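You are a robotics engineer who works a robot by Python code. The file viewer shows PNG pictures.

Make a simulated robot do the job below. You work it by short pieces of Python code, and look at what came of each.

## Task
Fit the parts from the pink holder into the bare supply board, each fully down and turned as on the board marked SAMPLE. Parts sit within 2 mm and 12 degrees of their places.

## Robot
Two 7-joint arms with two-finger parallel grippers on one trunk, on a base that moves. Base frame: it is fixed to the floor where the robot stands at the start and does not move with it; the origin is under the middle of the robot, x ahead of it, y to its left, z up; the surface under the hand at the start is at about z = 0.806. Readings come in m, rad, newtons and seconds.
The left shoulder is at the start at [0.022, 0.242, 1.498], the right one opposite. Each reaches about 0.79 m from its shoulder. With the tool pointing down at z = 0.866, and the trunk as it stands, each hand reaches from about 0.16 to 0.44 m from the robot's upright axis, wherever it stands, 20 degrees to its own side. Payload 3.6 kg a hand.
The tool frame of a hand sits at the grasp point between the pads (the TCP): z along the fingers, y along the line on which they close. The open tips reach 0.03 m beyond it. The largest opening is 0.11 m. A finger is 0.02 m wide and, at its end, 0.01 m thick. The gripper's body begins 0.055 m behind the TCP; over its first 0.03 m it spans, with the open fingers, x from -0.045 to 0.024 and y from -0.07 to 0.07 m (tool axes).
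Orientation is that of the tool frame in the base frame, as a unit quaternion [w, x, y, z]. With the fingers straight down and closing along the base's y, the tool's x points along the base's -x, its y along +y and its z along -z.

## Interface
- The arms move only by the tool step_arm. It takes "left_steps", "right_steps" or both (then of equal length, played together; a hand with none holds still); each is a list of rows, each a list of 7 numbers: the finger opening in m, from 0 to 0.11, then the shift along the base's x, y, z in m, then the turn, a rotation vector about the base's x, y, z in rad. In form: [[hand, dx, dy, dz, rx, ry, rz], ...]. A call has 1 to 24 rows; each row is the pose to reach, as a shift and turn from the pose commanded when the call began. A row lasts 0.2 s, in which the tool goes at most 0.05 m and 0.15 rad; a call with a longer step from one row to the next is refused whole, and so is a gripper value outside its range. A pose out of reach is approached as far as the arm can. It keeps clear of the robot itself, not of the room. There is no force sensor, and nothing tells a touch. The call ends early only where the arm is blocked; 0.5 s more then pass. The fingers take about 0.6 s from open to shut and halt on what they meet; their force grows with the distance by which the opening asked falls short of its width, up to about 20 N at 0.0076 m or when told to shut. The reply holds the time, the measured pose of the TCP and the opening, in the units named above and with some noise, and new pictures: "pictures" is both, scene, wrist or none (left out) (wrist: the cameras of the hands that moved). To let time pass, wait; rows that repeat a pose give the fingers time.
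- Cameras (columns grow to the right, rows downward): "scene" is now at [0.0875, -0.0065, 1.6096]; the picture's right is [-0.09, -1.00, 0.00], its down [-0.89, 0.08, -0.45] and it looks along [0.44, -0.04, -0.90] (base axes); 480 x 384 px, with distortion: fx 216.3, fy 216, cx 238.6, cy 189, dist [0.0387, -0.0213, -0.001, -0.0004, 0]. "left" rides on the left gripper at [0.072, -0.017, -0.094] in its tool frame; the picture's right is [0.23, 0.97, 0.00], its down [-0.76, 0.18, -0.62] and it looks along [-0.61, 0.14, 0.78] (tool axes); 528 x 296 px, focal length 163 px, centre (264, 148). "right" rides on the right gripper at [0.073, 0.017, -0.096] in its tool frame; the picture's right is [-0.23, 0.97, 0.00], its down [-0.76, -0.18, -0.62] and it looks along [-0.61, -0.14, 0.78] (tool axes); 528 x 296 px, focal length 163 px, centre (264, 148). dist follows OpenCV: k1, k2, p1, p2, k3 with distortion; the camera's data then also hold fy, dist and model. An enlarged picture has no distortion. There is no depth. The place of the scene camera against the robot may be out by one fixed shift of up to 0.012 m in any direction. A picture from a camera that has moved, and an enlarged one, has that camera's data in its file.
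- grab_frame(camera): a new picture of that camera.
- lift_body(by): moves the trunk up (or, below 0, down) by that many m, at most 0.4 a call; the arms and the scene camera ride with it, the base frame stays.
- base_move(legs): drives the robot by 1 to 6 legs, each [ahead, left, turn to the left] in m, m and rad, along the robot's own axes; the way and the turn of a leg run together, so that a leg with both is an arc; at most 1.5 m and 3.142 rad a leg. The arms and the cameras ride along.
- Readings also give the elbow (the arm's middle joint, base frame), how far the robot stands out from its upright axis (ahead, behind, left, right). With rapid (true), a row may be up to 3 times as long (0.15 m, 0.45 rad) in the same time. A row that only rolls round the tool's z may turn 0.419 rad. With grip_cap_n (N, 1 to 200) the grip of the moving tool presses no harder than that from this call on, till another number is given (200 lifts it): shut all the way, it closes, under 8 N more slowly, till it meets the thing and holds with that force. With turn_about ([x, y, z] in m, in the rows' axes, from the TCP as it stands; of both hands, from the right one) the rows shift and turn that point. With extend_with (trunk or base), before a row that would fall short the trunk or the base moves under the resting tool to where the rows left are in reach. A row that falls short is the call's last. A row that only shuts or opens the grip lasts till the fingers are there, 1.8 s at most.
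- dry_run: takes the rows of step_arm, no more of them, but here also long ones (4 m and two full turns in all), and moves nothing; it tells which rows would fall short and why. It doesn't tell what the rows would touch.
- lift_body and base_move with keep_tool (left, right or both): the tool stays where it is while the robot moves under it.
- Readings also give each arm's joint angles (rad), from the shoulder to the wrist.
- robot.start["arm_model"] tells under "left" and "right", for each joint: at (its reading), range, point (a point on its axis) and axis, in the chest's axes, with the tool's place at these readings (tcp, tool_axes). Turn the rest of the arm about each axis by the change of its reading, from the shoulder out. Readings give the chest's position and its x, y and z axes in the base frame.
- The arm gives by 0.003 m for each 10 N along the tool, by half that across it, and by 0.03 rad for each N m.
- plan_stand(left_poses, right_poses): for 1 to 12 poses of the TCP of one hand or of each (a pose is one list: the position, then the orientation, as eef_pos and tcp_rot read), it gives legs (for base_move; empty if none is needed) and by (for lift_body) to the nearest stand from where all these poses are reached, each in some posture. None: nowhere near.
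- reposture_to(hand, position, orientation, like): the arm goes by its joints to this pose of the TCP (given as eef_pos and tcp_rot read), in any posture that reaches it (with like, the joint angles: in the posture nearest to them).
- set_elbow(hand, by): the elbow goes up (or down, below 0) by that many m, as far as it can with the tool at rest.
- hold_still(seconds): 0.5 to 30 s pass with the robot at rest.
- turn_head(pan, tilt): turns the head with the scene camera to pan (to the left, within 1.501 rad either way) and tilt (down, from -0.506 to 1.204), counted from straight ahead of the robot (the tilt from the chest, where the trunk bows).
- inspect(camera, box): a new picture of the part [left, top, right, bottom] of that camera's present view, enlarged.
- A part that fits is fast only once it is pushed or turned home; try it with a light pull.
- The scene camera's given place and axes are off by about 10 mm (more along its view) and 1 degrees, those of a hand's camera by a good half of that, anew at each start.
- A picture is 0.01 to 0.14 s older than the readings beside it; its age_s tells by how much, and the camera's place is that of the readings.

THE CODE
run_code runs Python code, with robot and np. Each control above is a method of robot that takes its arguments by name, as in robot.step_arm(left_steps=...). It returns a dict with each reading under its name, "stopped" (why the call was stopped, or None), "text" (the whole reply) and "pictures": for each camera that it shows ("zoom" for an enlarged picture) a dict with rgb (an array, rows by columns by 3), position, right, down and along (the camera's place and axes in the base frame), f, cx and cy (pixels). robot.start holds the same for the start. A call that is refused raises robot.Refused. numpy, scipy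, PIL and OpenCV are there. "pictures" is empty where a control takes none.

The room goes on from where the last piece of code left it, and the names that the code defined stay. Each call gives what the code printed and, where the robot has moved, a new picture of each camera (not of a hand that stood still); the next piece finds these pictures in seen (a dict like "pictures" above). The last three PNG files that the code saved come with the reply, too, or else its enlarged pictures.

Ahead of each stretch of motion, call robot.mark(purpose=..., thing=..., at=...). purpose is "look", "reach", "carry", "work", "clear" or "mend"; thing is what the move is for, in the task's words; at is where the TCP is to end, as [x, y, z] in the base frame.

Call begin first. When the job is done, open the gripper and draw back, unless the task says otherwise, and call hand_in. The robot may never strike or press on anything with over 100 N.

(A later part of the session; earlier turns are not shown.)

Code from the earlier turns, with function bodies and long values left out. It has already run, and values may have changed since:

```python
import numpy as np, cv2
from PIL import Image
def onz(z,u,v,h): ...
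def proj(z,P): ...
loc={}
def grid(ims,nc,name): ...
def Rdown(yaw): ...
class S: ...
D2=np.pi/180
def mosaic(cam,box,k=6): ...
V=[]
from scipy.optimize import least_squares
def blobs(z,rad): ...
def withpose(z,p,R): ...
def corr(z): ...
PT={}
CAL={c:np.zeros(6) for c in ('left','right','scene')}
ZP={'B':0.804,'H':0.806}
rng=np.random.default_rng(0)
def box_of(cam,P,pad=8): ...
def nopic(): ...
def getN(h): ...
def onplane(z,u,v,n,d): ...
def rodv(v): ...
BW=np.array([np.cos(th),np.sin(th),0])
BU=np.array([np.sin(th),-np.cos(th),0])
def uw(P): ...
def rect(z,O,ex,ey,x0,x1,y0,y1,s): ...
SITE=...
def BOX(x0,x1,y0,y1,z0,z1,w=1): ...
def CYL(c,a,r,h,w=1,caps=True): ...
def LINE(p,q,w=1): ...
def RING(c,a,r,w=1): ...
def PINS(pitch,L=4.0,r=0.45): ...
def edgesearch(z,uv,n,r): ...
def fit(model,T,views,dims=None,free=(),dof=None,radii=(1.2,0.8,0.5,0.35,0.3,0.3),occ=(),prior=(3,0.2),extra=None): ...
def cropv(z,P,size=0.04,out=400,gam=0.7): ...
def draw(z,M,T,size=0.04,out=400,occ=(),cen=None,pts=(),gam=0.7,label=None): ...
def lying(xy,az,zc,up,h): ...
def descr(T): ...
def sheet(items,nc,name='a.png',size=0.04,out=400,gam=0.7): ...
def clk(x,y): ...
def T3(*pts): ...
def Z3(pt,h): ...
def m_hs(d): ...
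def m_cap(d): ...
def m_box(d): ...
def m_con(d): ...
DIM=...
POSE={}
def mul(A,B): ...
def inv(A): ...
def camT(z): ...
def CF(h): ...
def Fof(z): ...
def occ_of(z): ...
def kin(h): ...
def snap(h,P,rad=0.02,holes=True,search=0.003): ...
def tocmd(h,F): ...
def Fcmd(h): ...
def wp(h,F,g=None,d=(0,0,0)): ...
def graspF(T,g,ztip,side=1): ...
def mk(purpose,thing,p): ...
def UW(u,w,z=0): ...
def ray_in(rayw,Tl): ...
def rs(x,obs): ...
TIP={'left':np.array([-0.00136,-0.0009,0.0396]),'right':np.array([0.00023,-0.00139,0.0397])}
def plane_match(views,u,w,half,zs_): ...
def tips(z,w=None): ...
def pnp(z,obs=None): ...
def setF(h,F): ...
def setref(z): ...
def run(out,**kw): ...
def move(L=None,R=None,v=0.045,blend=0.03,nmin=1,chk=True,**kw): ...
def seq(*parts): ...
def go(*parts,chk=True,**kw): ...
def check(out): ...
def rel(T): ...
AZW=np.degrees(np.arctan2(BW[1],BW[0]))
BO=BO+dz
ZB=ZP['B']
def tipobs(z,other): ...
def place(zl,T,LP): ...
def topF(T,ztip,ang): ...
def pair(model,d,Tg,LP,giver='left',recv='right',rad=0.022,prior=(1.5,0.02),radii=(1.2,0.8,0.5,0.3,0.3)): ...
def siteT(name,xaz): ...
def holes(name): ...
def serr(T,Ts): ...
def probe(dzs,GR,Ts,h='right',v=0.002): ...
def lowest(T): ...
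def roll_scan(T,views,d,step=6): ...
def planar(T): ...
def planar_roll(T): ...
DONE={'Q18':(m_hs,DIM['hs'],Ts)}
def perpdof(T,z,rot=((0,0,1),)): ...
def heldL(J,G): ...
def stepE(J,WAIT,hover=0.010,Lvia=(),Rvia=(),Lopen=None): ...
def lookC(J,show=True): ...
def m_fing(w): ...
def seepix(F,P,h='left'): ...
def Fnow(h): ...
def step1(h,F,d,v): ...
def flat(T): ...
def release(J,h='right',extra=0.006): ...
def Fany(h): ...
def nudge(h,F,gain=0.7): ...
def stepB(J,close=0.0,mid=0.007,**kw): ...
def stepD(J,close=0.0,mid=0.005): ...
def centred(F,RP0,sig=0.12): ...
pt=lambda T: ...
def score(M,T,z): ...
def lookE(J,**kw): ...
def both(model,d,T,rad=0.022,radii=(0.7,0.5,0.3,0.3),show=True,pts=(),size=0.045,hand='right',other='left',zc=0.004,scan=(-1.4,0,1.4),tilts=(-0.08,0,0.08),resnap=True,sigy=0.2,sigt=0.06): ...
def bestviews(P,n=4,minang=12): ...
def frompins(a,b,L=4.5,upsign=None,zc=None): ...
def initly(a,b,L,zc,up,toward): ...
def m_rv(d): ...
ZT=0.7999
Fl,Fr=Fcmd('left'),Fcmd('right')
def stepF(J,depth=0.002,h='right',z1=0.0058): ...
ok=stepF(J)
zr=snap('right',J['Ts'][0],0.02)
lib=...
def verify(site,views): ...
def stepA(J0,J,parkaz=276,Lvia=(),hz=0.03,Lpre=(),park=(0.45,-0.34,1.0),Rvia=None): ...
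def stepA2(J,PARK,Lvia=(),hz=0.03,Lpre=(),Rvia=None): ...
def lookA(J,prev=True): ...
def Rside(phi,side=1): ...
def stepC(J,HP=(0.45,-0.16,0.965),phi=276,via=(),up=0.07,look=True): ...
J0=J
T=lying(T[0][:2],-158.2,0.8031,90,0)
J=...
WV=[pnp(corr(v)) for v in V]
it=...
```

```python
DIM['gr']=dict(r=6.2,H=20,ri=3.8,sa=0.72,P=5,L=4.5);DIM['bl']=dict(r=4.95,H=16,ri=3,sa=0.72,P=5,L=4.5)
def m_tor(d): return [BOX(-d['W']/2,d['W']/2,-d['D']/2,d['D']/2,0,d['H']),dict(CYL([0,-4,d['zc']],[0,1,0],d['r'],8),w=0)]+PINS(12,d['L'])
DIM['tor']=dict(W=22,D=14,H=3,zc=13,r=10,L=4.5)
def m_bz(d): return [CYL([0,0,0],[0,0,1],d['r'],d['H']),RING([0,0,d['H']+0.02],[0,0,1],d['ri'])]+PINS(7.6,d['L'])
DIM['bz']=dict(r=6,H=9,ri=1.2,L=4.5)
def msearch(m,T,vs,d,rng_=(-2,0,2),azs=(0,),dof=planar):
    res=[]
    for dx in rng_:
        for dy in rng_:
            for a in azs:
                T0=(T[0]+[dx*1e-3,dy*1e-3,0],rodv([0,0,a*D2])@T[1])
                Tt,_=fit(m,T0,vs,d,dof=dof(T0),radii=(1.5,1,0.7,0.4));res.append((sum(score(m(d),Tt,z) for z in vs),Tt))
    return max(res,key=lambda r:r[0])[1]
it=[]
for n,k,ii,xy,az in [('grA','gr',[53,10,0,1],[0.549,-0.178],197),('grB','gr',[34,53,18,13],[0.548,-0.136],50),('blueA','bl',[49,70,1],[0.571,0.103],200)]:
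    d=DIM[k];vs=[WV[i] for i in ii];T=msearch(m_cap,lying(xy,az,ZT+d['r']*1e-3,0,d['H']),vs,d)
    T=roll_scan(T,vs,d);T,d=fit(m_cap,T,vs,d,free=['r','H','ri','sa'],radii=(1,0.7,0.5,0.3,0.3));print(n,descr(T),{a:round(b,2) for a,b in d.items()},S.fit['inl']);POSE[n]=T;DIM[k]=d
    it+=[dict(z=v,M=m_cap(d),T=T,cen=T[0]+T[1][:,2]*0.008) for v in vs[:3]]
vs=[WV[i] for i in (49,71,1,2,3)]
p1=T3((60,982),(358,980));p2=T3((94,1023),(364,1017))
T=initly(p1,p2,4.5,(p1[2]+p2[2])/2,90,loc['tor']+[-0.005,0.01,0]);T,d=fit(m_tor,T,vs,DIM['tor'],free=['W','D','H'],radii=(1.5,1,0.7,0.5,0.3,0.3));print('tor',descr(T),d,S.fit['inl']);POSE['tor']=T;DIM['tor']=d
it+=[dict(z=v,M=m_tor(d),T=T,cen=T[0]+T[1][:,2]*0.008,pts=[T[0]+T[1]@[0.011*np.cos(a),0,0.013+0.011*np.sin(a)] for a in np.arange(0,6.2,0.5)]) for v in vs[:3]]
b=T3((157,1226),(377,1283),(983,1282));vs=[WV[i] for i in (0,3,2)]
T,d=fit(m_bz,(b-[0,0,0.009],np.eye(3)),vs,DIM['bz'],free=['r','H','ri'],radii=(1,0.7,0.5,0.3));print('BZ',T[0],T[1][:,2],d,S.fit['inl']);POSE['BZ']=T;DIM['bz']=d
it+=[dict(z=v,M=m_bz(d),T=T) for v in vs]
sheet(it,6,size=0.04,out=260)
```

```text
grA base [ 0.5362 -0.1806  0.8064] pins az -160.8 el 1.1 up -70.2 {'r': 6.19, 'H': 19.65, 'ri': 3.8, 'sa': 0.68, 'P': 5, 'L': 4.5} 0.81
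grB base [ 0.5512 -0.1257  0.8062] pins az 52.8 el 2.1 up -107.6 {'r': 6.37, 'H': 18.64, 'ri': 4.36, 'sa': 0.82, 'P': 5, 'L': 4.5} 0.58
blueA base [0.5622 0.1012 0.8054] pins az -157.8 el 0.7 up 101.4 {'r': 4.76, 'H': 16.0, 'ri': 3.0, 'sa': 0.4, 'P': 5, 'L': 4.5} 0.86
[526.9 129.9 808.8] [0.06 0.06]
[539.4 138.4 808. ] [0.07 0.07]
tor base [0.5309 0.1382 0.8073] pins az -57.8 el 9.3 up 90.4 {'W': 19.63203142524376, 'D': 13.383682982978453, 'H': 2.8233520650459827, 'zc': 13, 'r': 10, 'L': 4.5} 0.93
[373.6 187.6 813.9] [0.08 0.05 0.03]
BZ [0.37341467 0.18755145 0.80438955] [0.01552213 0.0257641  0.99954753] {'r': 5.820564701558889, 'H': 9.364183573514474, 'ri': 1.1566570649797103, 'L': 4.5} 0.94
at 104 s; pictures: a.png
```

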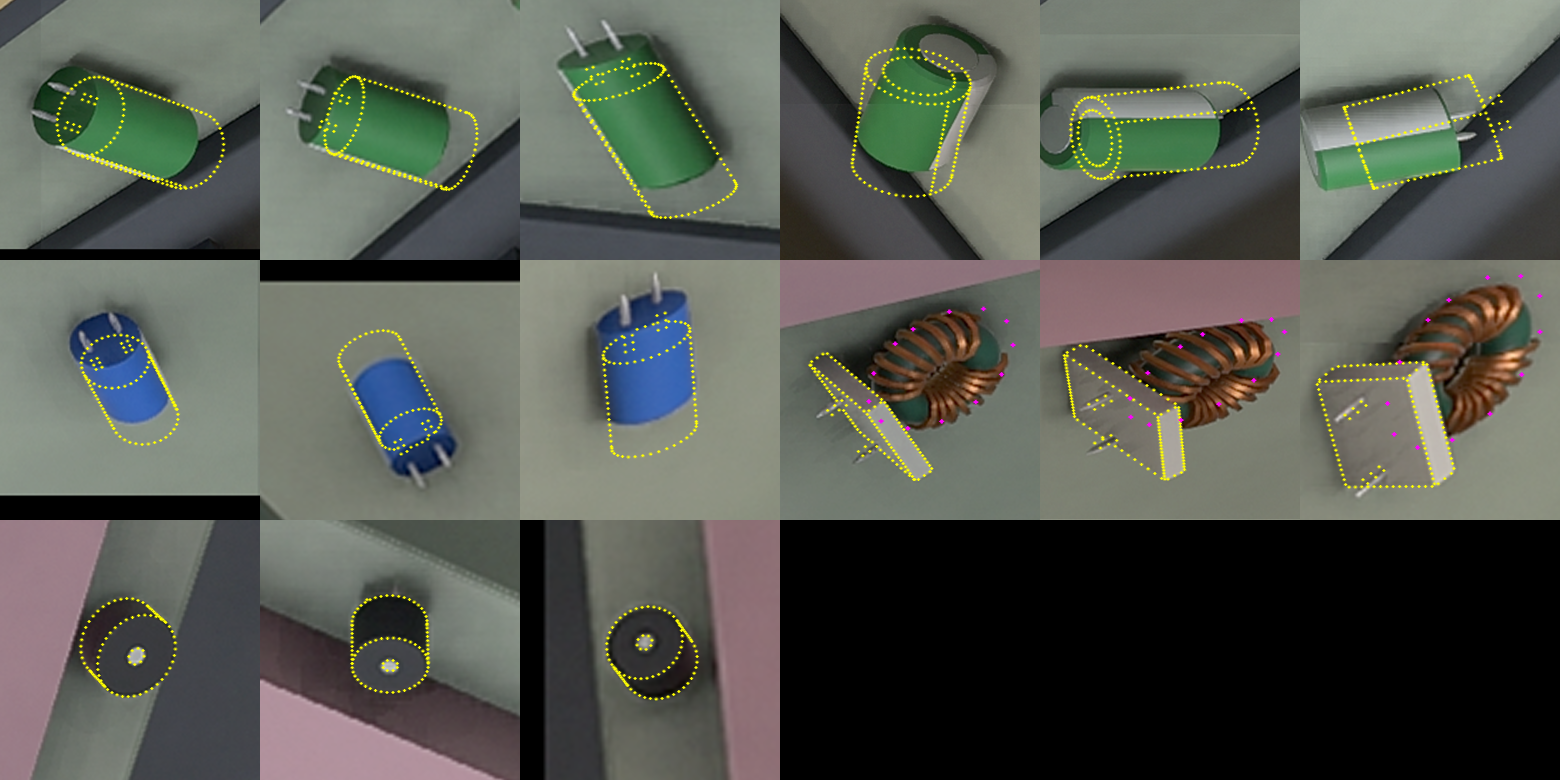

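```python
DIM['gr']=dict(r=6.2,H=20,ri=3.8,sa=0.72,P=5,L=4.5);DIM['bl']=dict(r=4.95,H=16,ri=3,sa=0.72,P=5,L=4.5)
it=[]
for n,k,ii,sh,az in [('grA','gr',[53,10,0,1],-0.0048,199),('grB','gr',[34,53,18,13],0.005,47),('blueA','bl',[49,70,1],-0.0048,202)]:
    d=DIM[k];vs=[WV[i] for i in ii];T=POSE[n];c=T[0]+T[1][:,2]*(sh+d['H']/2e3)
    T=msearch(m_cap,lying(c[:2],az,ZT+d['r']*1e-3,0,d['H']),vs,d,(-1.2,0,1.2))
    T=roll_scan(T,vs,d);T,d=fit(m_cap,T,vs,d,free=['r','H','ri'],radii=(1,0.7,0.5,0.3,0.3));print(n,descr(T),{a:round(b,2) for a,b in d.items()},S.fit['inl']);POSE[n]=T;DIM[k]=d
    it+=[dict(z=v,M=m_cap(d),T=T,cen=T[0]+T[1][:,2]*0.008) for v in vs[:3]]
sheet(it,5,size=0.04,out=260)
def fingers_poly(G,w,t=10):
    return [[G[0]+G[1]@np.array([x,s*y,0])*1e-3 for x,y in ((-10,w/2),(10,w/2),(10,w/2+t),(-10,w/2+t))] for s in (-1,1)]
def planview(z,h,u0,u1,w0,w1,s,polys):
    im=rect(z,np.r_[BO[:2],h],BU,BW,u0,u1,w0,w1,s);im=(255*(im/255.)**0.6).astype(np.uint8).copy()
    for P in polys:
        q=np.array([[(uw(p)[0]-u0)*s,(w1-uw(p)[1])*s] for p in P]);cv2.polylines(im,[q.round().astype(np.int32)],True,(255,0,255),1)
    return im
polys=fingers_poly(graspF(POSE['grA'],10,ZT),19)+fingers_poly(graspF(POSE['grB'],10,ZT),19)
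grid([planview(WV[i],ZT+0.003,20,140,110,200,6,polys) for i in (53,0)],2,'b.png')
```

```text
grA base [ 0.5318 -0.1822  0.806 ] pins az -160.6 el -0.5 up -73.6 {'r': 6.18, 'H': 19.51, 'ri': 3.8, 'sa': 0.72, 'P': 5, 'L': 4.5} 0.88
grB base [ 0.5478 -0.1306  0.8061] pins az 41.6 el -0.1 up -95.3 {'r': 6.28, 'H': 19.4, 'ri': 4.29, 'sa': 0.72, 'P': 5, 'L': 4.5} 0.9
blueA base [0.5576 0.0994 0.8049] pins az -157.6 el -0.1 up 105.6 {'r': 4.85, 'H': 15.33, 'ri': 3.0, 'sa': 0.72, 'P': 5, 'L': 4.5} 0.95
at 104 s; pictures: a.png, b.png
```

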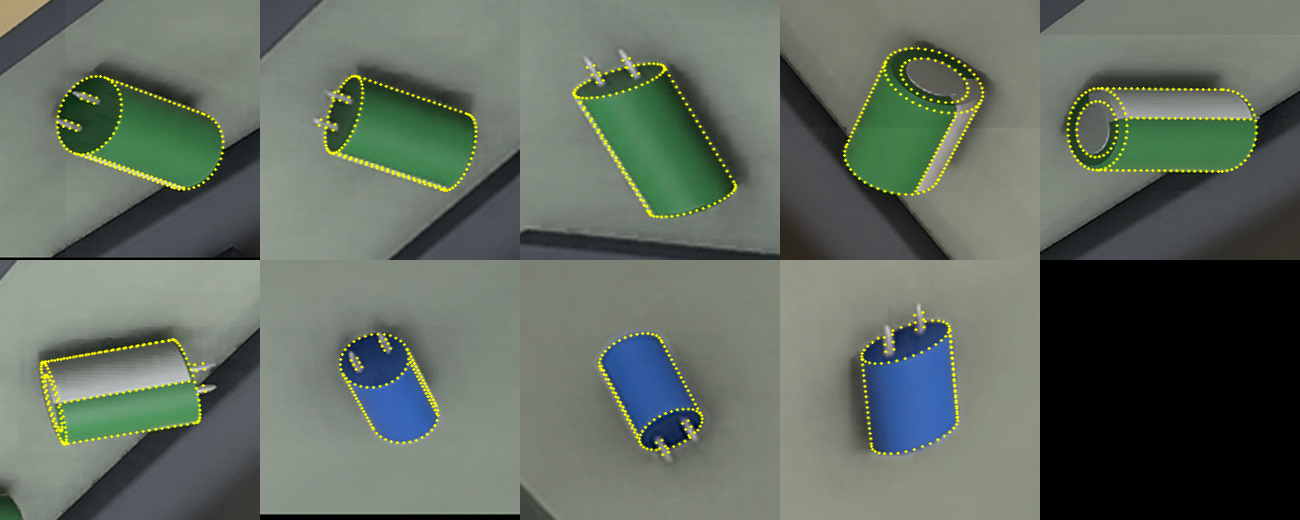

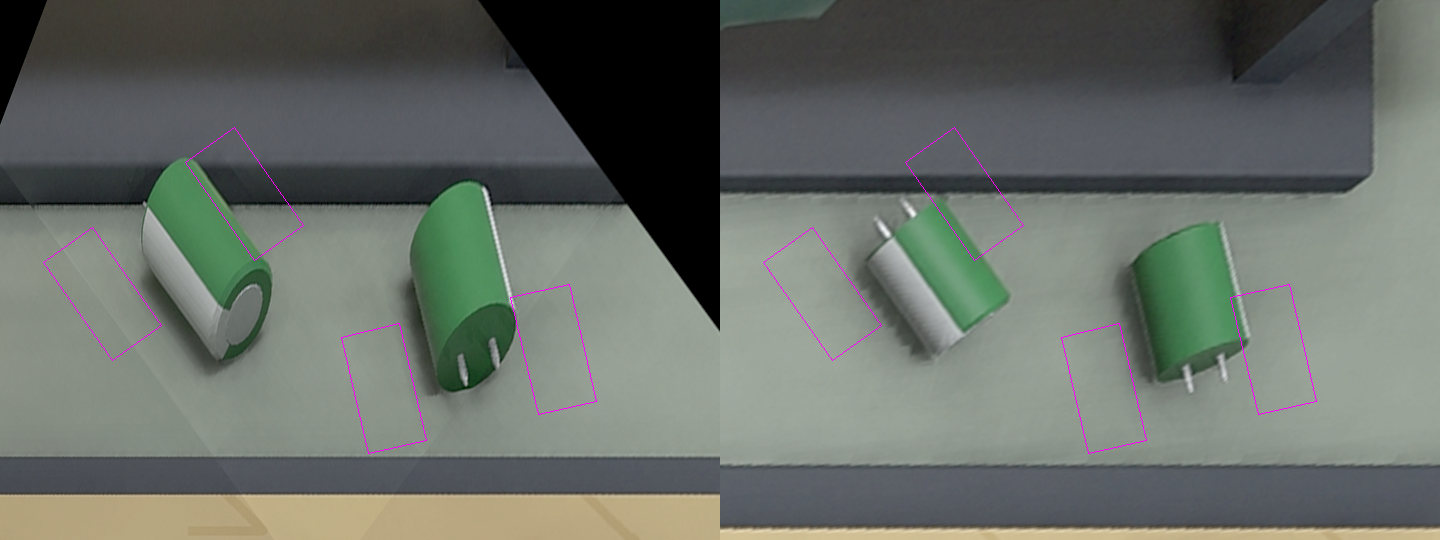

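```python
lib=r'''
def m_cap(d):
    r,H=d['r'],d['H'];a=d['sa'];c=0.6
    M=[CYL([0,0,0],[0,0,1],r,H-c),dict(CYL([0,0,H-c],[0,0,1],r-c,c),w=0),RING([0,0,H+0.02],[0,0,1],r-c,0.6),RING([0,0,H+0.05],[0,0,1],d['ri'],0.8)]
    for s in (-1,1):
        x,y=np.cos(a),s*np.sin(a);q=r+0.03;M.append(LINE([q*x,q*y,0.3],[q*x,q*y,H-1],0.6));M.append(LINE([(d['ri']+.2)*x,(d['ri']+.2)*y,H+0.03],[(r-c)*x,(r-c)*y,H+0.03],0.6))
    return M+PINS(d['P'],d['L'])
'''
open('lib24.py','w').write(lib);exec(lib)
vs=[WV[i] for i in (34,53,18,13)];d=dict(DIM['gr'],H=20,ri=3.75,r=6.25)
T,d=fit(m_cap,POSE['grB'],vs,d,free=['r','H','ri','sa'],radii=(0.7,0.5,0.3,0.3));print(descr(T),d,S.fit['inl']);POSE['grB']=T;DIM['gr']=d
DIM['bl'].update(H=15.95,r=4.92,ri=d['ri']*0.8,sa=d['sa']);DIM['big'].update(H=26,ri=5.35)
DONE['C20']=(m_cap,DIM['big'],DONE['C20'][2])
J=dict(name='green capacitor',m=m_cap,d=DIM['gr'],T=flat(POSE['grA']),g=10.8,zt=ZT+0.003,top=20,Raz=262,Lopen=0.020,Ropen=0.022,Rz=12.4,site='C15',xaz=AZW+180,size=0.04)
PARK=(np.array([0.45,-0.34,1.0]),Rdown(262*D2))
stepA2(J,PARK,Lpre=[wp('left',(np.array([0.46,0.05,0.88]),Rdown(180*D2)))],Lvia=[wp('left',(np.array([0.51,-0.10,0.885]),Rdown(195*D2)))],hz=0.03)
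```

```text
base [ 0.5477 -0.1305  0.8062] pins az 42.0 el 0.4 up -96.0 {'r': 6.264764031336667, 'H': 19.898339469108688, 'ri': 3.781140977900037, 'sa': 0.7325291980031924, 'P': 5, 'L': 4.5} 0.93
L t 109.5 err [ 0.3 -0.4  0.1] [11. -0.  3.] grip 0.0199 q [ 1.1  0.  -1.6  1.3  1.6 -1.7  2.3]
R t 109.5 err [-0.7 -1.6  0.3] [-6. -2.  3.] grip 0.0224 q [ 1.4  1.  -1.5  2.3  2.  -1.9  0.4]
left holes 52 rms 0.08 kin err [ 0.87 -2.75 -0.35] [-1.9  1.2 -1.1]
base [ 0.5318 -0.1822  0.806 ] pins az -160.5 el -0.0 up -76.2 moved [-0.02  0.02  0.  ] 0.93 [224]
at 109 s; pictures: scene, right, left, a.png
```

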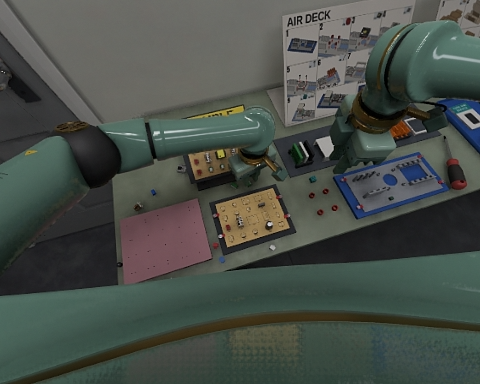

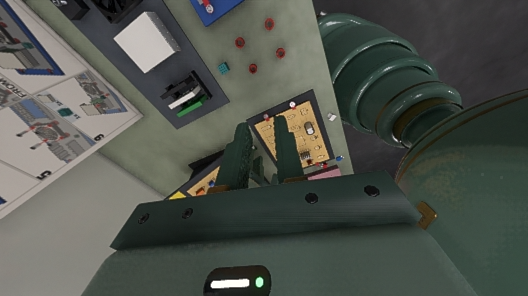

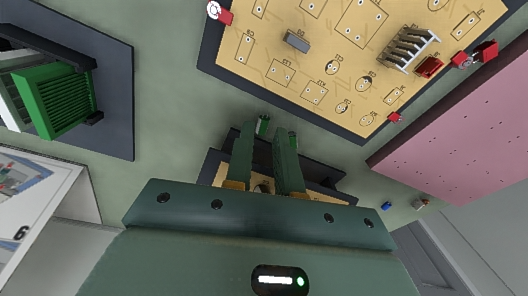

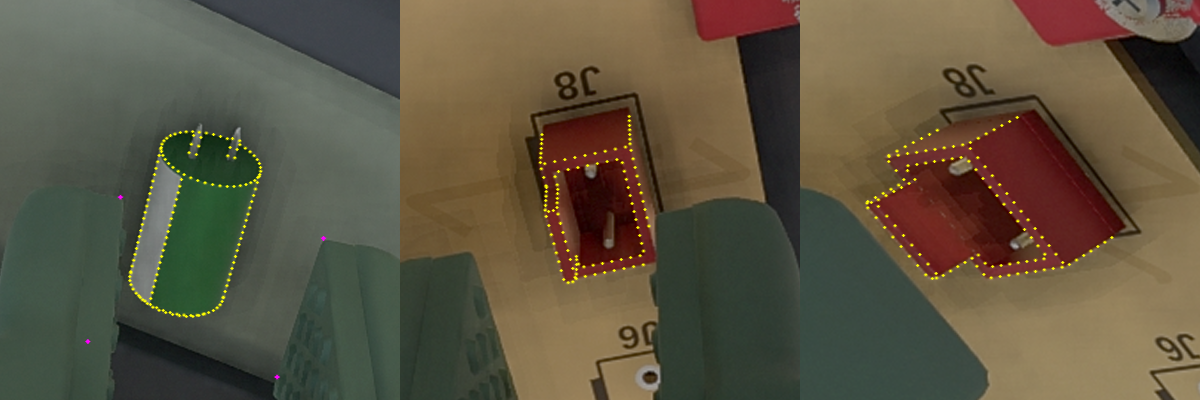

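```python
stepB(J,mid=0.014)
assert 0.010<S.r['left_grip_width']<0.0135
stepC(J,up=0.08)
zr=J['zC'][1];b=box_of('right',[[0.57,-0.01,0.83],[0.58,-0.22,0.83],[0.75,-0.2,0.92],[0.72,0.01,0.92]],10)
ZSR=withpose(corr(mosaic('right',b,4)),*camT(zr));Image.fromarray(ZSR['rgb']).save('b.png')
```

```text
mid [-0.31  0.53 13.88]
L t 112.0 err [-0.1 -0.8 -0.1] [ -9.  -3. -10.] grip 0.0113 q [ 1.1  0.  -1.6  1.2  1.5 -1.6  2.2]
left holes 43 rms 0.10 kin err [ 1.54 -1.9   0.55] [-0.4  0.5 -1.7]
F-G [-0.15 -0.31  0.35]
base [ 0.5315 -0.1825  0.806 ] pins az -160.2 el -0.0 up -76.8 0.93 [86]
LP [ 1.38  0.09 -2.78]
R az 262.0
L t 116.7 err [-1.   2.   0.4] [-2.  1.  3.] grip 0.0113 q [ 0.1  0.6 -0.8  1.9 -1.2  0.6  1.3]
R t 116.7 err [ 1.6  3.2 -0.4] [-1.  2.  0.] grip 0.0224 q [ 1.4  0.4 -1.6  2.1  2.  -2.   0.8]
right holes 35 rms 0.05 kin err [ 0.1  -0.59 -0.71] [-1.3 -0.2 -0.3]
in L: moved [-0.01 -0.05 -0.07] [ 3. -3. -1.] 0.92 [100]
in R+S: moved [-0.25  0.6   2.44] 0.84 [213, 0] tilt [ 7. -1.] holes 55 spread [1.12 1.09 2.11]
at 117 s; pictures: scene, right, left, a.png, b.png
```

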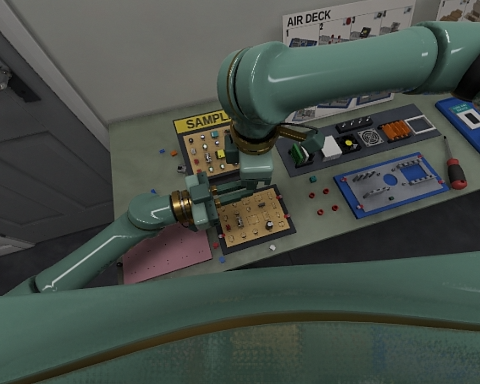

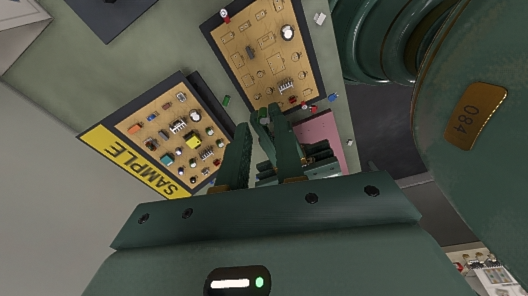

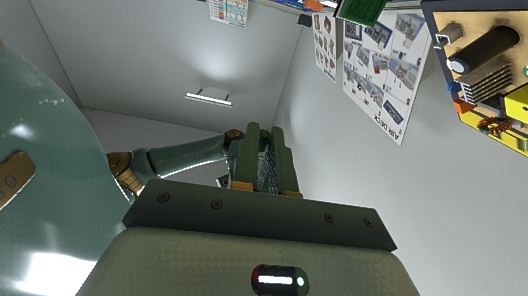

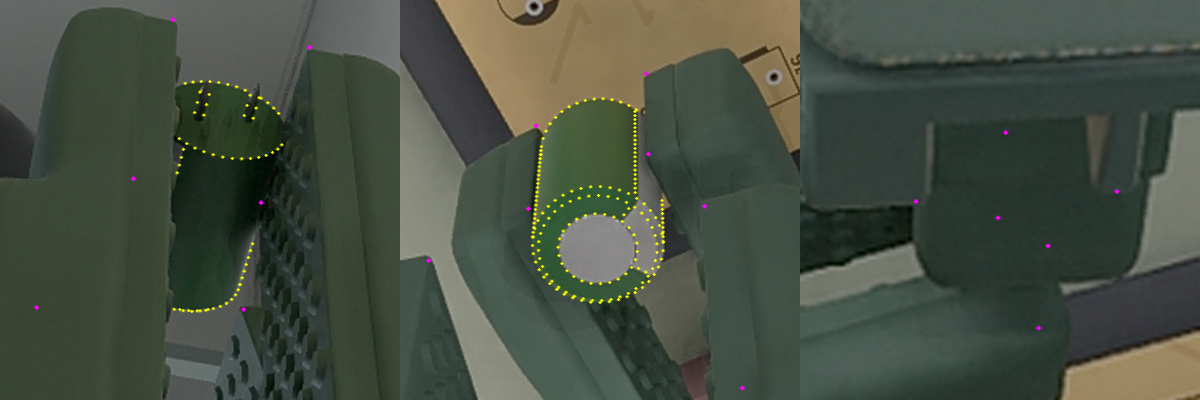

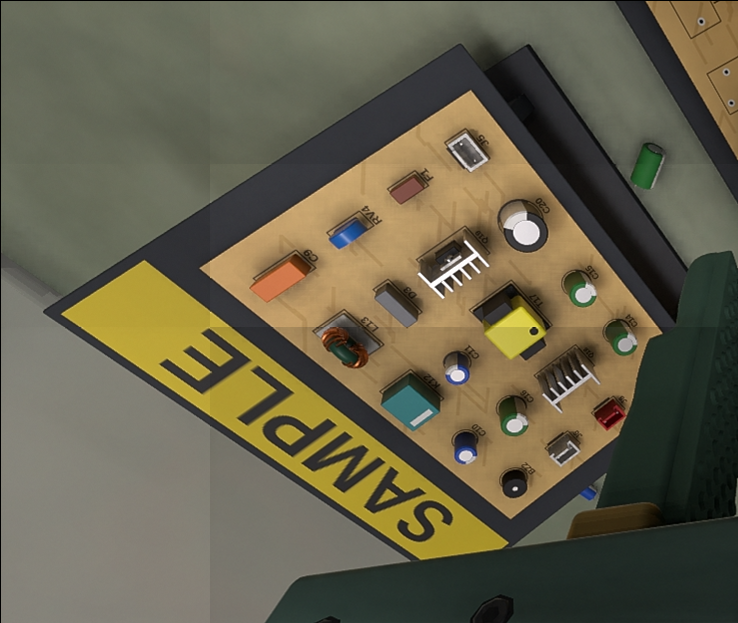

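```python
WV10=pnp(corr(V[10]))
ob=[(ZSR,(470,90),(160,-19)),(ZSR,(200,268),(160,107)),(ZSR,(510,519),(-16,107)),(WV10,(1018,784),(-16,-19))]
def SP(x): 
    R=np.column_stack([BU,BW,[0,0,1]])@rodv([0,0,x[4]])@rodv([x[3],0,0]);return BO+np.column_stack([BU,BW,[0,0,1]])@x[:3],R
s=least_squares(lambda x:np.concatenate([proj(z,mul(SP(x),(np.r_[q,0]*1e-3,np.eye(3)))[0])-u for z,u,q in ob]),[-0.04,0.21,0.04,0.46,0],x_scale=[.001,.001,.001,.01,.01]);print(s.x.round(4),np.abs(s.fun).max());SAMP=SP(s.x)
for z,u in [(ZSR,(461,44)),(ZSR,(43,312)),(WV10,(1046,712))]:
    n=SAMP[1][:,2];P=onplane(z,*u,n,n@SAMP[0]-0.0016);print((SAMP[1].T@(P-SAMP[0])*1e3).round(1),uw(P).round(1),round(P[2]-ZT,4))
WAIT=(np.array([0.46,0.04,0.87]),Rdown(20*D2));print(seepix(WAIT,UW(*SITE['C15'],10)))
stepD(J,mid=0)
assert 0.010<S.r['right_grip_width']<0.0135
T=stepE(J,WAIT,Lopen=0.02)
```

```text
[-0.035   0.2012  0.0392  0.5212 -0.0001] 0.5537789656000882
[175.5 -27.8  -1.6] [140.4 177.9] 0.0376
[175.6 155.5  -1.6] [140.6 336.8] 0.1288
[-31.7 -28.9  -1.6] [-66.7 177. ] 0.037
(array([337., 195.]), 0.342)
R t 118.0 err [ 0.2 -1.4  0.2] [-1.  1.  0.] grip 0.0113 q [ 1.4  0.4 -1.6  2.1  1.9 -1.9  0.8]
right holes 37 rms 0.05 kin err [ 0.47 -1.29 -0.06] [-0.6  0.6 -0.9]
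F-G [ 0.34 -0.78 -0.53]
RP [-0.3   0.03 12.09] 0.8 [172]
R final az 275.0679132974605
L t 122.9 err [-0.2 -0.4  2.1] [ 2. -0.  1.] grip 0.0211 q [ 1.   0.8 -1.6  2.2 -2.7  1.8  1.3]
R t 122.9 err [0.4 1.3 0.2] [-1.  3. -6.] grip 0.0113 q [ 1.   0.4 -1.7  2.   1.4 -1.8  0.5]
right holes 26 rms 0.03 kin err [ 0.78 -1.12 -0.28] [-0.9  1.1 -1.1]
left holes 67 rms 0.07 kin err [-0.39 -0.95  0.07] [-0.3 -1.1 -0.6]
fit 0.42 0.86 [138, 86] moved [-0.   -0.89  0.29] [-34.  -3. -14.] best [(157, -0.7, 34), (156, -0.7, 34), (146, -0.5, 1), (146, -0.5, 1), (146, -0.5, 1)]
site err mm [ 0.37  0.39 10.92] rot mrad [ 35.  -4. -20.] RP [ 0.59  0.11 11.81]
at 123 s; pictures: scene, right, left, a.png
```

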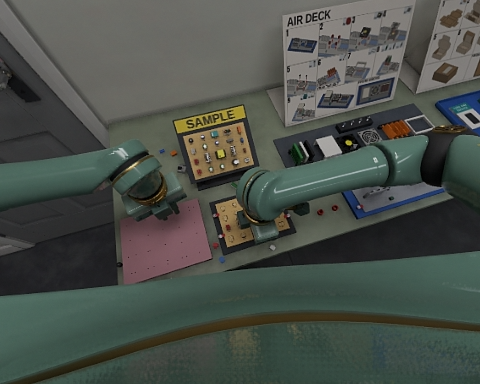

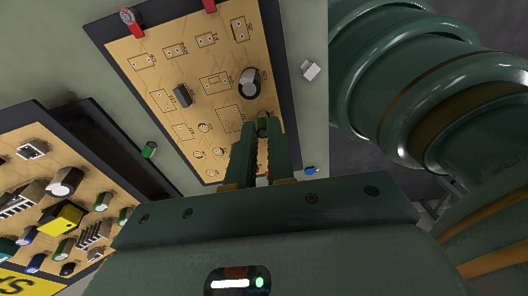

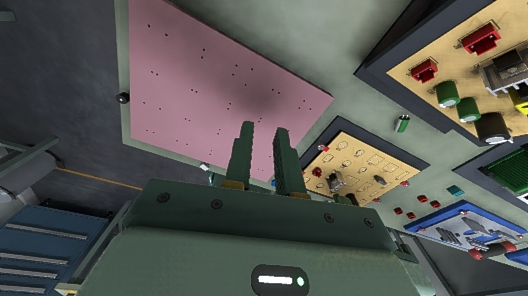

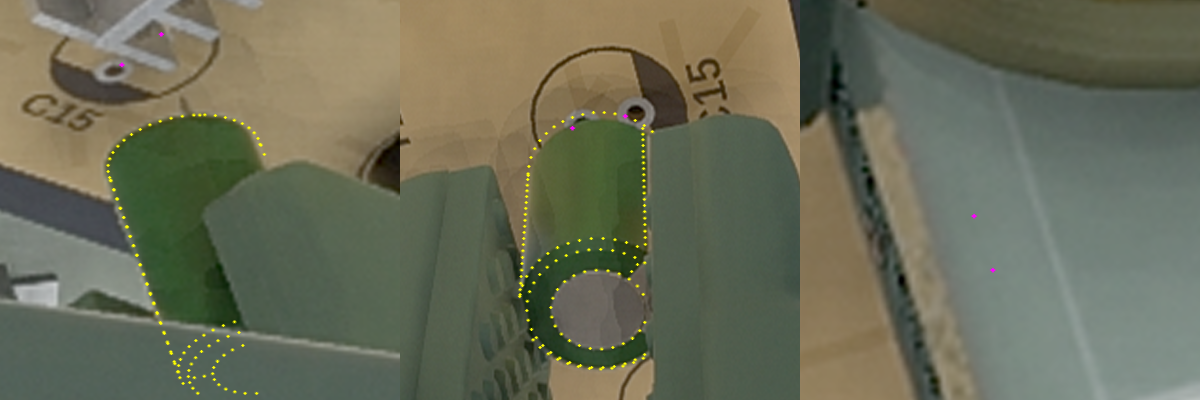

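```python
WV+= [pnp(corr(v)) for v in V[len(WV):]]
for site in ('C15','L13'):
    c=UW(*SITE[site]);found=[]
    for z in WV[13:]:
        uv=proj(z,c);H,W=z['rgb'].shape[:2];s=z['f']/((c-z['position'])@z['along'])*1e-3
        if z['cam']=='scene' or not(9*s<uv[0]<W-9*s and 9*s<uv[1]<H-9*s) or s<4: continue
        x0,y0=int(max(0,uv[0]-11*s)),int(max(0,uv[1]-11*s));B=blobs(dict(rgb=z['rgb'][y0:int(uv[1]+11*s),x0:int(uv[0]+11*s)]),0.9*s)+[x0,y0]
        found+=[uw(onz(z,*b,ZB)) for b in B]
    found=np.array(found);k=np.round(found*2)/2;u,cn=np.unique(k,axis=0,return_counts=True);o=np.argsort(-cn)[:4]
    print(site,[(found[np.linalg.norm(found-u[i],axis=1)<0.4].mean(0).round(2),cn[i]) for i in o])
nopic()
```

```text
C15 [(array([67. , -3.5]), 31), (array([67.01,  1.49]), 27), (array([69.46, -9.48]), 1), (array([ 69.94, -11.1 ]), 1)]
L13 [(array([114.  ,  90.02]), 32), (array([100.  ,  90.01]), 14), (array([104.21,  92.18]), 1), (array([100.62,  89.86]), 1)]
at 123 s; pictures: a.png
```

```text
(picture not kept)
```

```python
SITE['C15']=(67,-1);SITE['L13']=(107,90)
PT['C15_0']=UW(67,-3.5);PT['C15_1']=UW(67,1.5);PT['L13_1']=UW(100,90)
def m_tor(d): return [BOX(-d['W']/2,d['W']/2,-d['D']/2,d['D']/2,0,d['H']),dict(CYL([0,-4,d['zc']],[0,1,0],d['r'],8),w=0)]+PINS(14,d['L'])
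J['Ts']=siteT('C15',J['xaz']);S.RP=J['RP']
T=lookE(J,tilts=(0,),sigt=0.006)
```

```text
right holes 28 rms 0.03 kin err [ 0.78 -1.12 -0.27] [-0.9  1.2 -1.1]
left holes 69 rms 0.07 kin err [-0.39 -0.95  0.07] [-0.3 -1.1 -0.6]
fit 0.5 0.79 [168, 93] moved [-0.03 -0.27  0.42] [ -1.  -1. -42.] best [(152, -0.5, 1), (151, -0.5, 1), (124, 1.3, 4)]
site err mm [-0.67 -0.23 11.05] rot mrad [  1.  -2. -48.] RP [-0.03  0.08 11.68]
at 123 s; pictures: a.png
```

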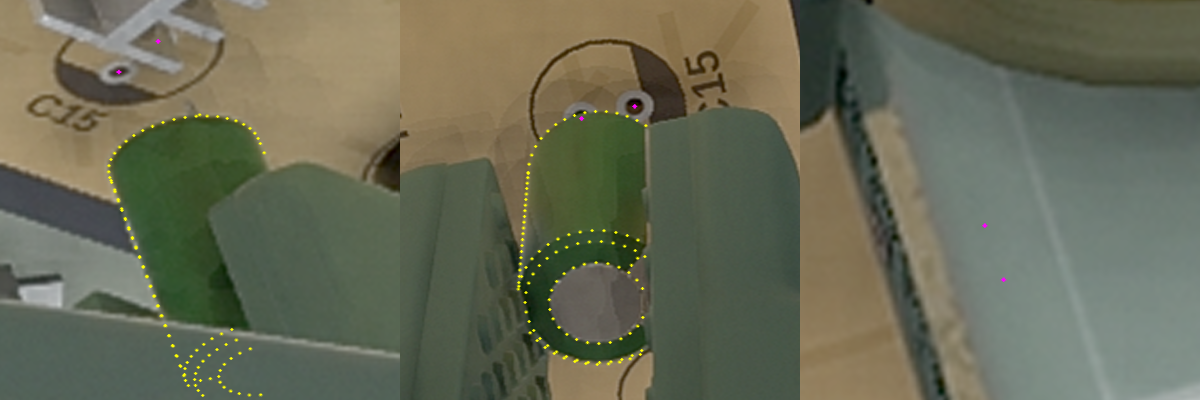

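```python
ok=stepF(J);print(ok)
lib=r'''
PH=dict(BZ2=(6,6,9.5),C10=(5,5,16),K12=(10,8,16),L13=(11,7,25),C9=(4,9,15),J6=(4.5,6.5,14),C16=(6.3,6.3,20),C11=(5,5,16),D3=(9,3,13),RV4=(3,7,16),J8=(4.5,6.5,14),Q18=(7,12,24),T17=(14,11,26),Q19=(7,12,24),F1=(3,6,11),J7=(4.5,6.5,14),C14=(6.3,6.3,20),C15=(6.3,6.3,20),C20=(9,9,26),J5=(6.5,4.5,14))
def partbox(n):
    (u,w),(a,b,h)=SITE[n],PH[n];return (np.array([u-a,w-b,0.]),np.array([u+a,w+b,h]))
def obstacles():
    BF=(BO,np.column_stack([BU,BW,[0,0,1]]));zt=(ZT-ZB)*1e3
    O=[('panel',SAMP,np.array([-32,-29,-8.]),np.array([176,156,0.]))]+[('S_'+n,SAMP,*partbox(n)) for n in PH]
    O+=[('standbase',BF,np.array([-53,169.5,zt]),np.array([128,335,zt+6])),('board',BF,np.array([-16,-19,zt]),np.array([160,107,0.])),('fixture',BF,np.array([-33,-35,zt]),np.array([177,123.5,zt+4])),
        ('holder',BF,np.array(HOLD[0]+[zt]),np.array(HOLD[1]+[zt+16])),('table',BF,np.array([-300,-70,zt-30]),np.array([900,500,zt]))]
    for u0,u1 in ((-31,-13),(157,175)):
        for w in (14,74): O.append(('clip',BF,np.array([u0,w-4.5,zt]),np.array([u1,w+4.5,3.])));uu=-25 if u0<0 else 169;O.append(('screw',BF,np.array([uu-4.5,w-4.5,zt]),np.array([uu+4.5,w+4.5,5.])))
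    return O+[(n,BF,*partbox(n)) for n in DONE]
HOLD=[[-280,-45],[-63,130]]
def boxpts(lo,hi,st):
    g=[np.linspace(a,b,max(2,int(np.ceil((b-a)/st))+1)) for a,b in zip(lo,hi)];P=np.stack(np.meshgrid(*g,indexing='ij'),-1).reshape(-1,3)
    return P[((P==lo)|(P==hi)).any(1)]
def handpts(h,w):
    w=w*500;fin=np.vstack([boxpts([-10,min(s*w,s*(w+t)),z0],[10,max(s*w,s*(w+t)),z1],2.5 if z1==0 else 4) for s in (-1,1) for t,z0,z1 in ((10,-22,0),(15,-85,-22))])
    p,R=CF(h);c=p*1e3-R[:,2]*12;d=rng.normal(size=(300,3));d/=np.linalg.norm(d,axis=1)[:,None]
    return {'fingers':fin,'body':np.vstack([boxpts([-45,-70,-115],[24,70,-85],5),boxpts([-50,-70,-150],[35,70,-115],8),boxpts([-45,-45,-260],[45,45,-150],10)]),'camera':c+30*d}
def clear(h,F,w,skip=('table',)):
    out={}
    for k,P in handpts(h,w).items():
        Pw=F[0]+P@F[1].T*1e-3;best=[]
        for n,T,lo,hi in obstacles():
            if k=='fingers' and n in skip: continue
            Q=(Pw-T[0])@T[1]*1e3;e=np.maximum(lo-Q,Q-hi);d=np.where((e<0).all(1),e.max(1),np.linalg.norm(np.maximum(e,0),axis=1));best.append((round(float(d.min()),1),n))
        out[k]=sorted(best)[:2 if k=='fingers' else 1]
    return out
def lean(F,a):
    "lean the hand about its closing axis; a>0 takes the wrist toward the camera side"
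    return F[0],F[1]@rodv([0,-a*D2,0])
'''
open('lib25.py','w').write(lib);exec(lib)
W0=WV[0]
for n,px in dict(FR=(899,96),FL=(1664,209),BR=(958,676),BL=(1508,733)).items(): print(n,uw(onz(W0,*px,ZP['H'])).round(1))
for n,px in dict(FR=(809,84),BR=(885,604),BL=(301,543)).items(): print('fixture',n,uw(onz(W0,*px,ZT+0.004)).round(1))
T=flat(POSE['grB'])
for side in (1,-1):
    for ln in (0,-10*side,-15*side):
        G=lean(graspF(T,28.6,ZT+0.003,side),ln);print(side,ln,(G[1][:,2]).round(2),clear('left',G,0.018))
nopic()
```

```text
site err mm [0.14 0.1  5.01] rot mrad [3. 0. 3.]
    site err mm [-0.2   0.32  2.3 ] rot mrad [ 3. -0.  3.]
    site err mm [ 0.35 -0.08  0.08] rot mrad [ 2. -0.  4.]
lag [-0.26 -0.04  2.08]
True
FR [-60.4 -34. ]
FL [-275.6  -34.2]
BR [-60.3 139.9]
BL [-276.2  139.5]
fixture FR [-32.2 -33.2]
fixture BR [-32.1 119.4]
fixture BL [174.7 120.7]
1 0 [ 0.  0. -1.] {'fingers': [(1.6, 'fixture'), (6.0, 'standbase')], 'body': [(10.4, 'S_C20')], 'camera': [(22.2, 'S_Q18')]}
1 -10 [ 0.13  0.12 -0.98] {'fingers': [(1.3, 'fixture'), (6.2, 'standbase')], 'body': [(21.4, 'S_C20')], 'camera': [(44.4, 'S_Q18')]}
1 -15 [ 0.19  0.17 -0.97] {'fingers': [(1.3, 'fixture'), (6.3, 'standbase')], 'body': [(26.3, 'S_C20')], 'camera': [(53.6, 'S_T17')]}
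-1 0 [ 0.  0. -1.] {'fingers': [(1.6, 'fixture'), (6.0, 'standbase')], 'body': [(0.1, 'S_Q19')], 'camera': [(89.0, 'D3')]}
-1 10 [ 0.13  0.12 -0.98] {'fingers': [(1.3, 'fixture'), (6.2, 'standbase')], 'body': [(13.7, 'S_Q19')], 'camera': [(72.7, 'D3')]}
-1 15 [ 0.19  0.17 -0.97] {'fingers': [(1.3, 'fixture'), (6.3, 'standbase')], 'body': [(19.1, 'S_C20')], 'camera': [(64.7, 'D3')]}
at 125 s; pictures: scene, right, a.png
```

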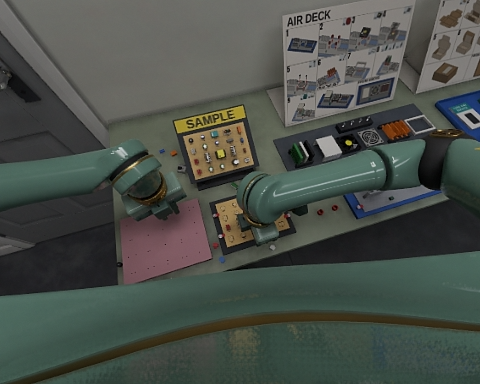

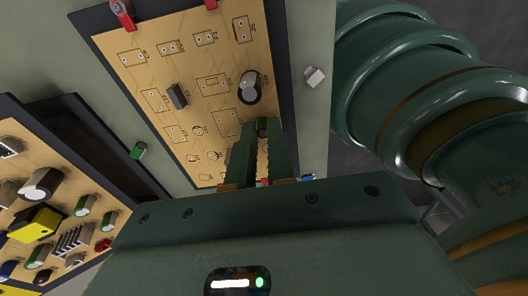

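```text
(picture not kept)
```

```python
HOLD=[[-276,-34],[-60.4,140]]
J0=J
J=dict(name='second green capacitor',m=m_cap,d=DIM['gr'],T=flat(POSE['grB']),g=27.5,zt=ZT+0.003,top=20,Raz=283,Lopen=0.019,Ropen=0.022,Rz=12.0,site='C14',xaz=AZW+180,size=0.04)
print(clear('left',graspF(J['T'],J['g'],J['zt']),0.019))
stepA(J0,J,parkaz=283,Lpre=[wp('left',(np.array([0.48,0.01,0.88]),Rdown(35*D2)))],Lvia=[wp('left',(np.array([0.515,-0.10,0.885]),Rdown(42*D2)))],hz=0.025)
```

```text
{'fingers': [(2.2, 'fixture'), (4.9, 'standbase')], 'body': [(9.8, 'S_C20')], 'camera': [(22.0, 'S_Q18')]}
R t 126.8 err [ 0.3 -1.4 -4.2] [13. -3.  0.] grip 0.0169 q [ 1.1  0.4 -1.7  2.1  1.5 -1.8  0.5]
right holes 30 rms 0.04 kin err [ 1.73 -0.62  0.68] [-0.3  1.5 -0.5]
left holes 67 rms 0.09 kin err [-0.14 -0.83 -0.  ] [-0.3 -1.  -0.6]
C15 site err mm [ 0.33 -0.11  0.05] rot mrad [ 6. -1. -0.] 0.85 [161, 205]
L t 130.2 err [ 0.2 -0.5 -0.4] [-4.  1.  2.] grip 0.019 q [ 1.1  0.1 -1.7  1.4 -2.5  1.6  1.7]
R t 130.2 err [0.6 0.8 0.3] [-8. -3. -8.] grip 0.0214 q [ 1.4  1.  -1.5  2.3  2.  -1.9  0. ]
left holes 28 rms 0.07 kin err [ 0.26 -0.07  0.29] [ 1.8  0.2 -1.6]
base [ 0.5478 -0.1305  0.8062] pins az 41.8 el 0.0 up -96.0 moved [ 0.05 -0.02  0.  ] 0.89 [225]
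at 130 s; pictures: scene, right, left, a.png
```

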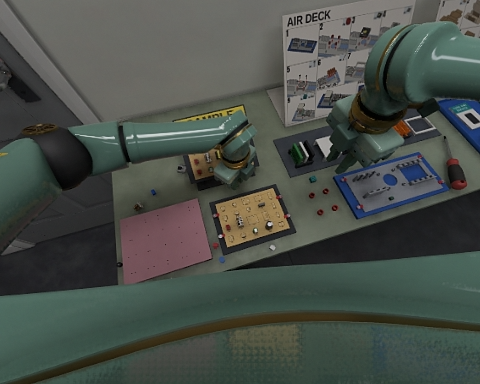

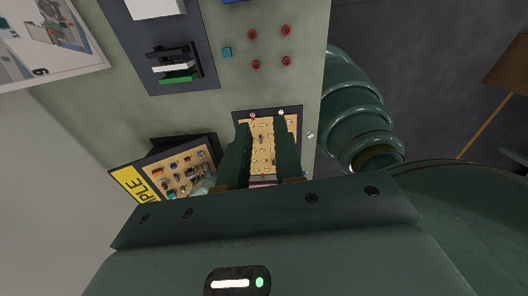

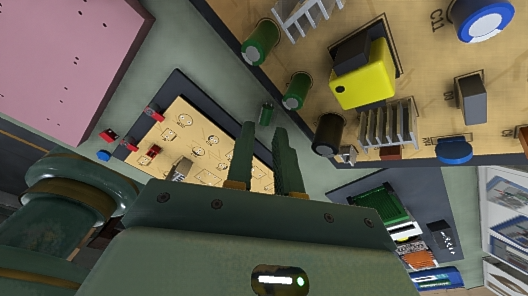

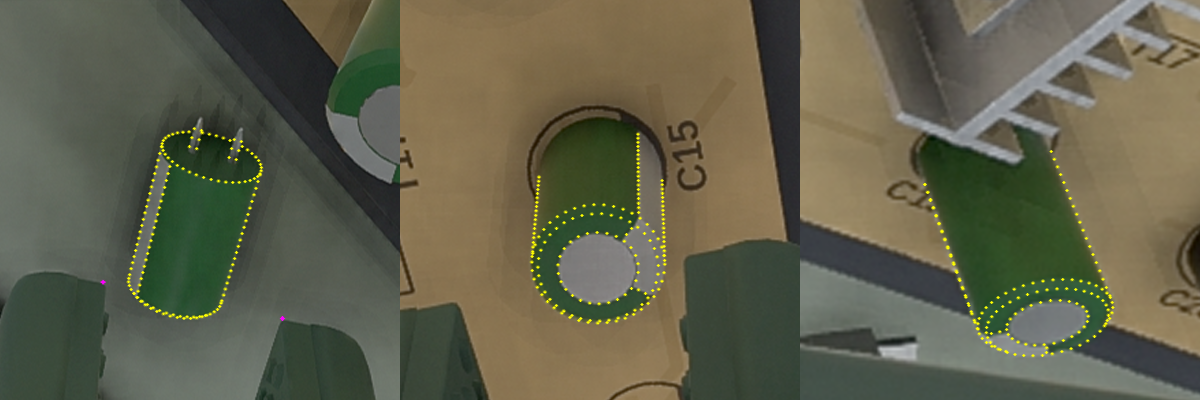

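```python
lib=r'''
def relocate(J,Tnew,g2,zt2,lift=0.02,via=(),regrip_lift=0.0,open2=None):
    "the part is held; lay it at Tnew, open, and bring the fingers to its pin end"
    F0=Fcmd('left');F1=mul(Tnew,inv(J['LP']));mk('carry',J['name']+' into the open',tocmd('left',F1)[0])
    top=max(F0[0][2],F1[0][2])+lift
    go(dict(L=[wp('left',F0,None,(0,0,top-F0[0][2]))]+list(via)+[wp('left',F1,None,(0,0,top-F1[0][2])),wp('left',F1,None,(0,0,0.005))],blend=0.008,v=0.03))
    F=Fany('left')
    if F is not None: print('  mid',((F[0]-F1[0])*1e3).round(2));nudge('left',F)
    J.update(T=Tnew,g=g2,zt=zt2);G=graspF(Tnew,g2,zt2,J.get('side',1))
    go(dict(L=[wp('left',F1,None,(0,0,-0.0003))],v=0.003),('grip',{'left':open2 or J['Lopen']},1))
    mk('reach',J['name']+' by its pin end',tocmd('left',G)[0])
    go(dict(L=[wp('left',G,None,(0,0,0.004+regrip_lift))],v=0.015))
    lookA(J,False)
'''
open('lib26.py','w').write(lib);exec(lib)
stepB(J,mid=0)
assert 0.010<S.r['left_grip_width']<0.0135
Tn=(np.r_[UW(62,92)[:2],ZB+0.00625],J['TB'][1])
relocate(J,Tn,10.2,ZB+0.0025,lift=0.012)
```

```text
L t 131.7 err [-1.2  0.2 -0.7] [ 7. -2. -5.] grip 0.0112 q [ 1.1  0.1 -1.7  1.3 -2.5  1.6  1.7]
left holes 23 rms 0.07 kin err [ 0.02 -0.96  1.23] [ 1.1 -0.9 -2.7]
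F-G [0.09 0.1  0.71]
base [ 0.5478 -0.1305  0.8062] pins az 41.8 el -0.0 up -96.2 0.86 [132]
LP [17.86 -0.04 -2.59]
L t 133.2 err [0.7 0.5 1. ] [0. 0. 0.] grip 0.0112 q [ 1.2  0.1 -1.8  1.6 -2.6  1.6  1.9]
  mid [-0.24 -0.32  5.65]
L t 134.4 err [1.  0.6 0.9] [-1.  1.  0.] grip 0.0194 q [ 1.1  0.1 -1.8  1.5 -2.6  1.6  1.9]
L t 135.2 err [ 0.2 -0.1 -1.1] [-6.  5.  3.] grip 0.0194 q [ 1.2  0.1 -1.8  1.6 -2.5  1.6  1.9]
left holes 21 rms 0.06 kin err [ 0.67 -0.08  0.31] [-0.2 -1.8 -1.7]
base [ 0.4824 -0.1518  0.8198] pins az 40.2 el 0.1 up -103.1 moved [ 0.44 -0.42  0.  ] 0.55 [113]
at 135 s; pictures: scene, left, a.png
```

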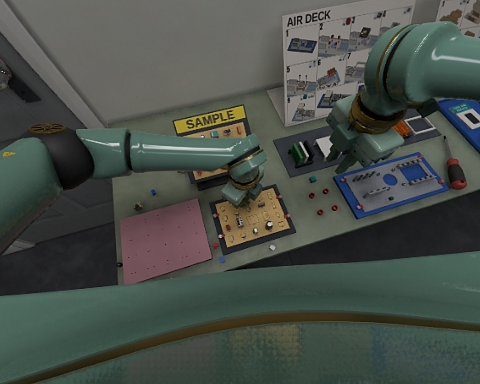

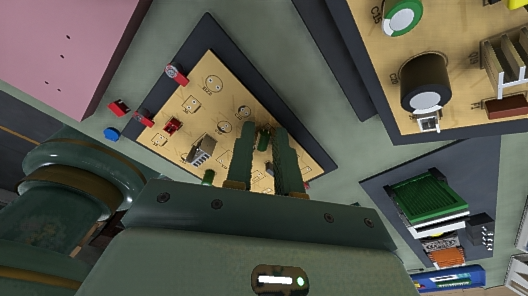

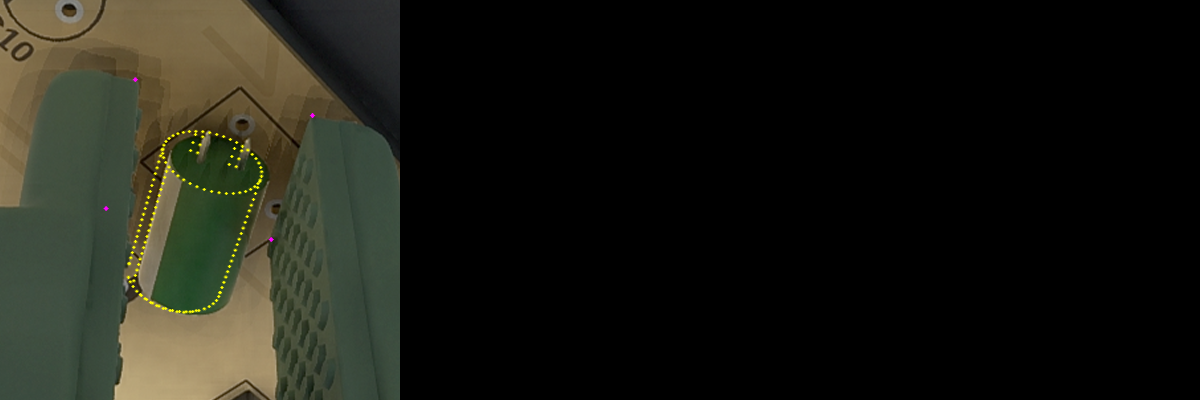

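```python
lib=r'''
def lookA(J,prev=True,rs=(-1.3,0,1.3),show=True):
    T0=J['T'];z=snap('left',T0[0]+T0[1][:,2]*0.006,0.022);setref(z);z['occ']=z['occ']+S.others
    T=msearch(J['m'],T0,[z],J['d'],rs)
    if J['m'] is m_cap:
        res=[]
        for a in (-0.3,-0.15,0,0.15,0.3):
            Ta=(T[0],T[1]@rodv([0,0,a]));Ta,_=fit(J['m'],Ta,[z],J['d'],dof=planar_roll(Ta),radii=(0.7,0.5,0.3));res.append((score(J['m'](J['d']),Ta,z),Ta))
        T=max(res,key=lambda r:r[0])[1]
    T,_=fit(J['m'],T,[z],J['d'],dof=planar_roll(T) if J['m'] is m_cap else planar(T),radii=(0.5,0.3,0.3));print(descr(T),'moved',((T[0]-T0[0])*1e3).round(2),S.fit['inl'],S.fit['n']);J['inl']=S.fit['inl']
    J['T']=T;J['zA']=z;it=[dict(z=z,M=J['m'](J['d']),T=T,pts=tips(z),size=0.05)]
    if prev: it+=[dict(z=v,M=S.Jprev['m'](S.Jprev['d']),T=S.Tprev) for v in S.vprev]
    if show: sheet(it,len(it),'p.png',size=0.04,out=400)
'''
open('lib27.py','w').write(lib);exec(lib)
lookA(J,False)
assert J['inl']>0.75
stepB(J,mid=0)
assert 0.010<S.r['left_grip_width']<0.0135
stepC(J,up=0.06)
```

```text
left holes 19 rms 0.06 kin err [ 0.67 -0.08  0.31] [-0.2 -1.8 -1.7]
base [ 0.4828 -0.1528  0.8198] pins az 41.7 el 0.1 up -87.8 moved [ 0.47 -0.92  0.  ] 0.88 [220]
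L t 135.9 err [-1.6 -0.8  1.6] [ 4. -8. -5.] grip 0.0111 q [ 1.1  0.1 -1.8  1.5 -2.5  1.6  1.9]
left holes 22 rms 0.07 kin err [-1.   -1.27  1.34] [-0.7  0.6 -0.6]
F-G [-0.97 -0.75  0.85]
base [ 0.4823 -0.1532  0.8198] pins az 41.2 el 0.1 up -87.0 0.88 [83]
LP [ 1.08  0.07 -2.9 ]
R az 283.0
L t 139.9 err [ 1.1 -0.3 -2.4] [-1.  2.  3.] grip 0.0111 q [ 0.1  0.5 -0.8  1.9 -1.3  0.6  1.4]
R t 139.9 err [-1.  -0.2  1.2] [ 0. -0.  0.] grip 0.0214 q [ 1.5  0.4 -1.6  2.1  2.  -1.9  0.5]
right holes 34 rms 0.04 kin err [ 0.04 -0.99  1.1 ] [ 0.5  1.6 -1. ]
in L: moved [-0.01  0.04  0.06] [ 2. -5.  0.] 0.89 [92]
in R+S: moved [-0.43  0.89  1.29] 0.84 [190, 72] tilt [-6.  4.] holes 56 spread [0.53 0.97 1.91]
at 140 s; pictures: scene, right, left, p.png, a.png
```

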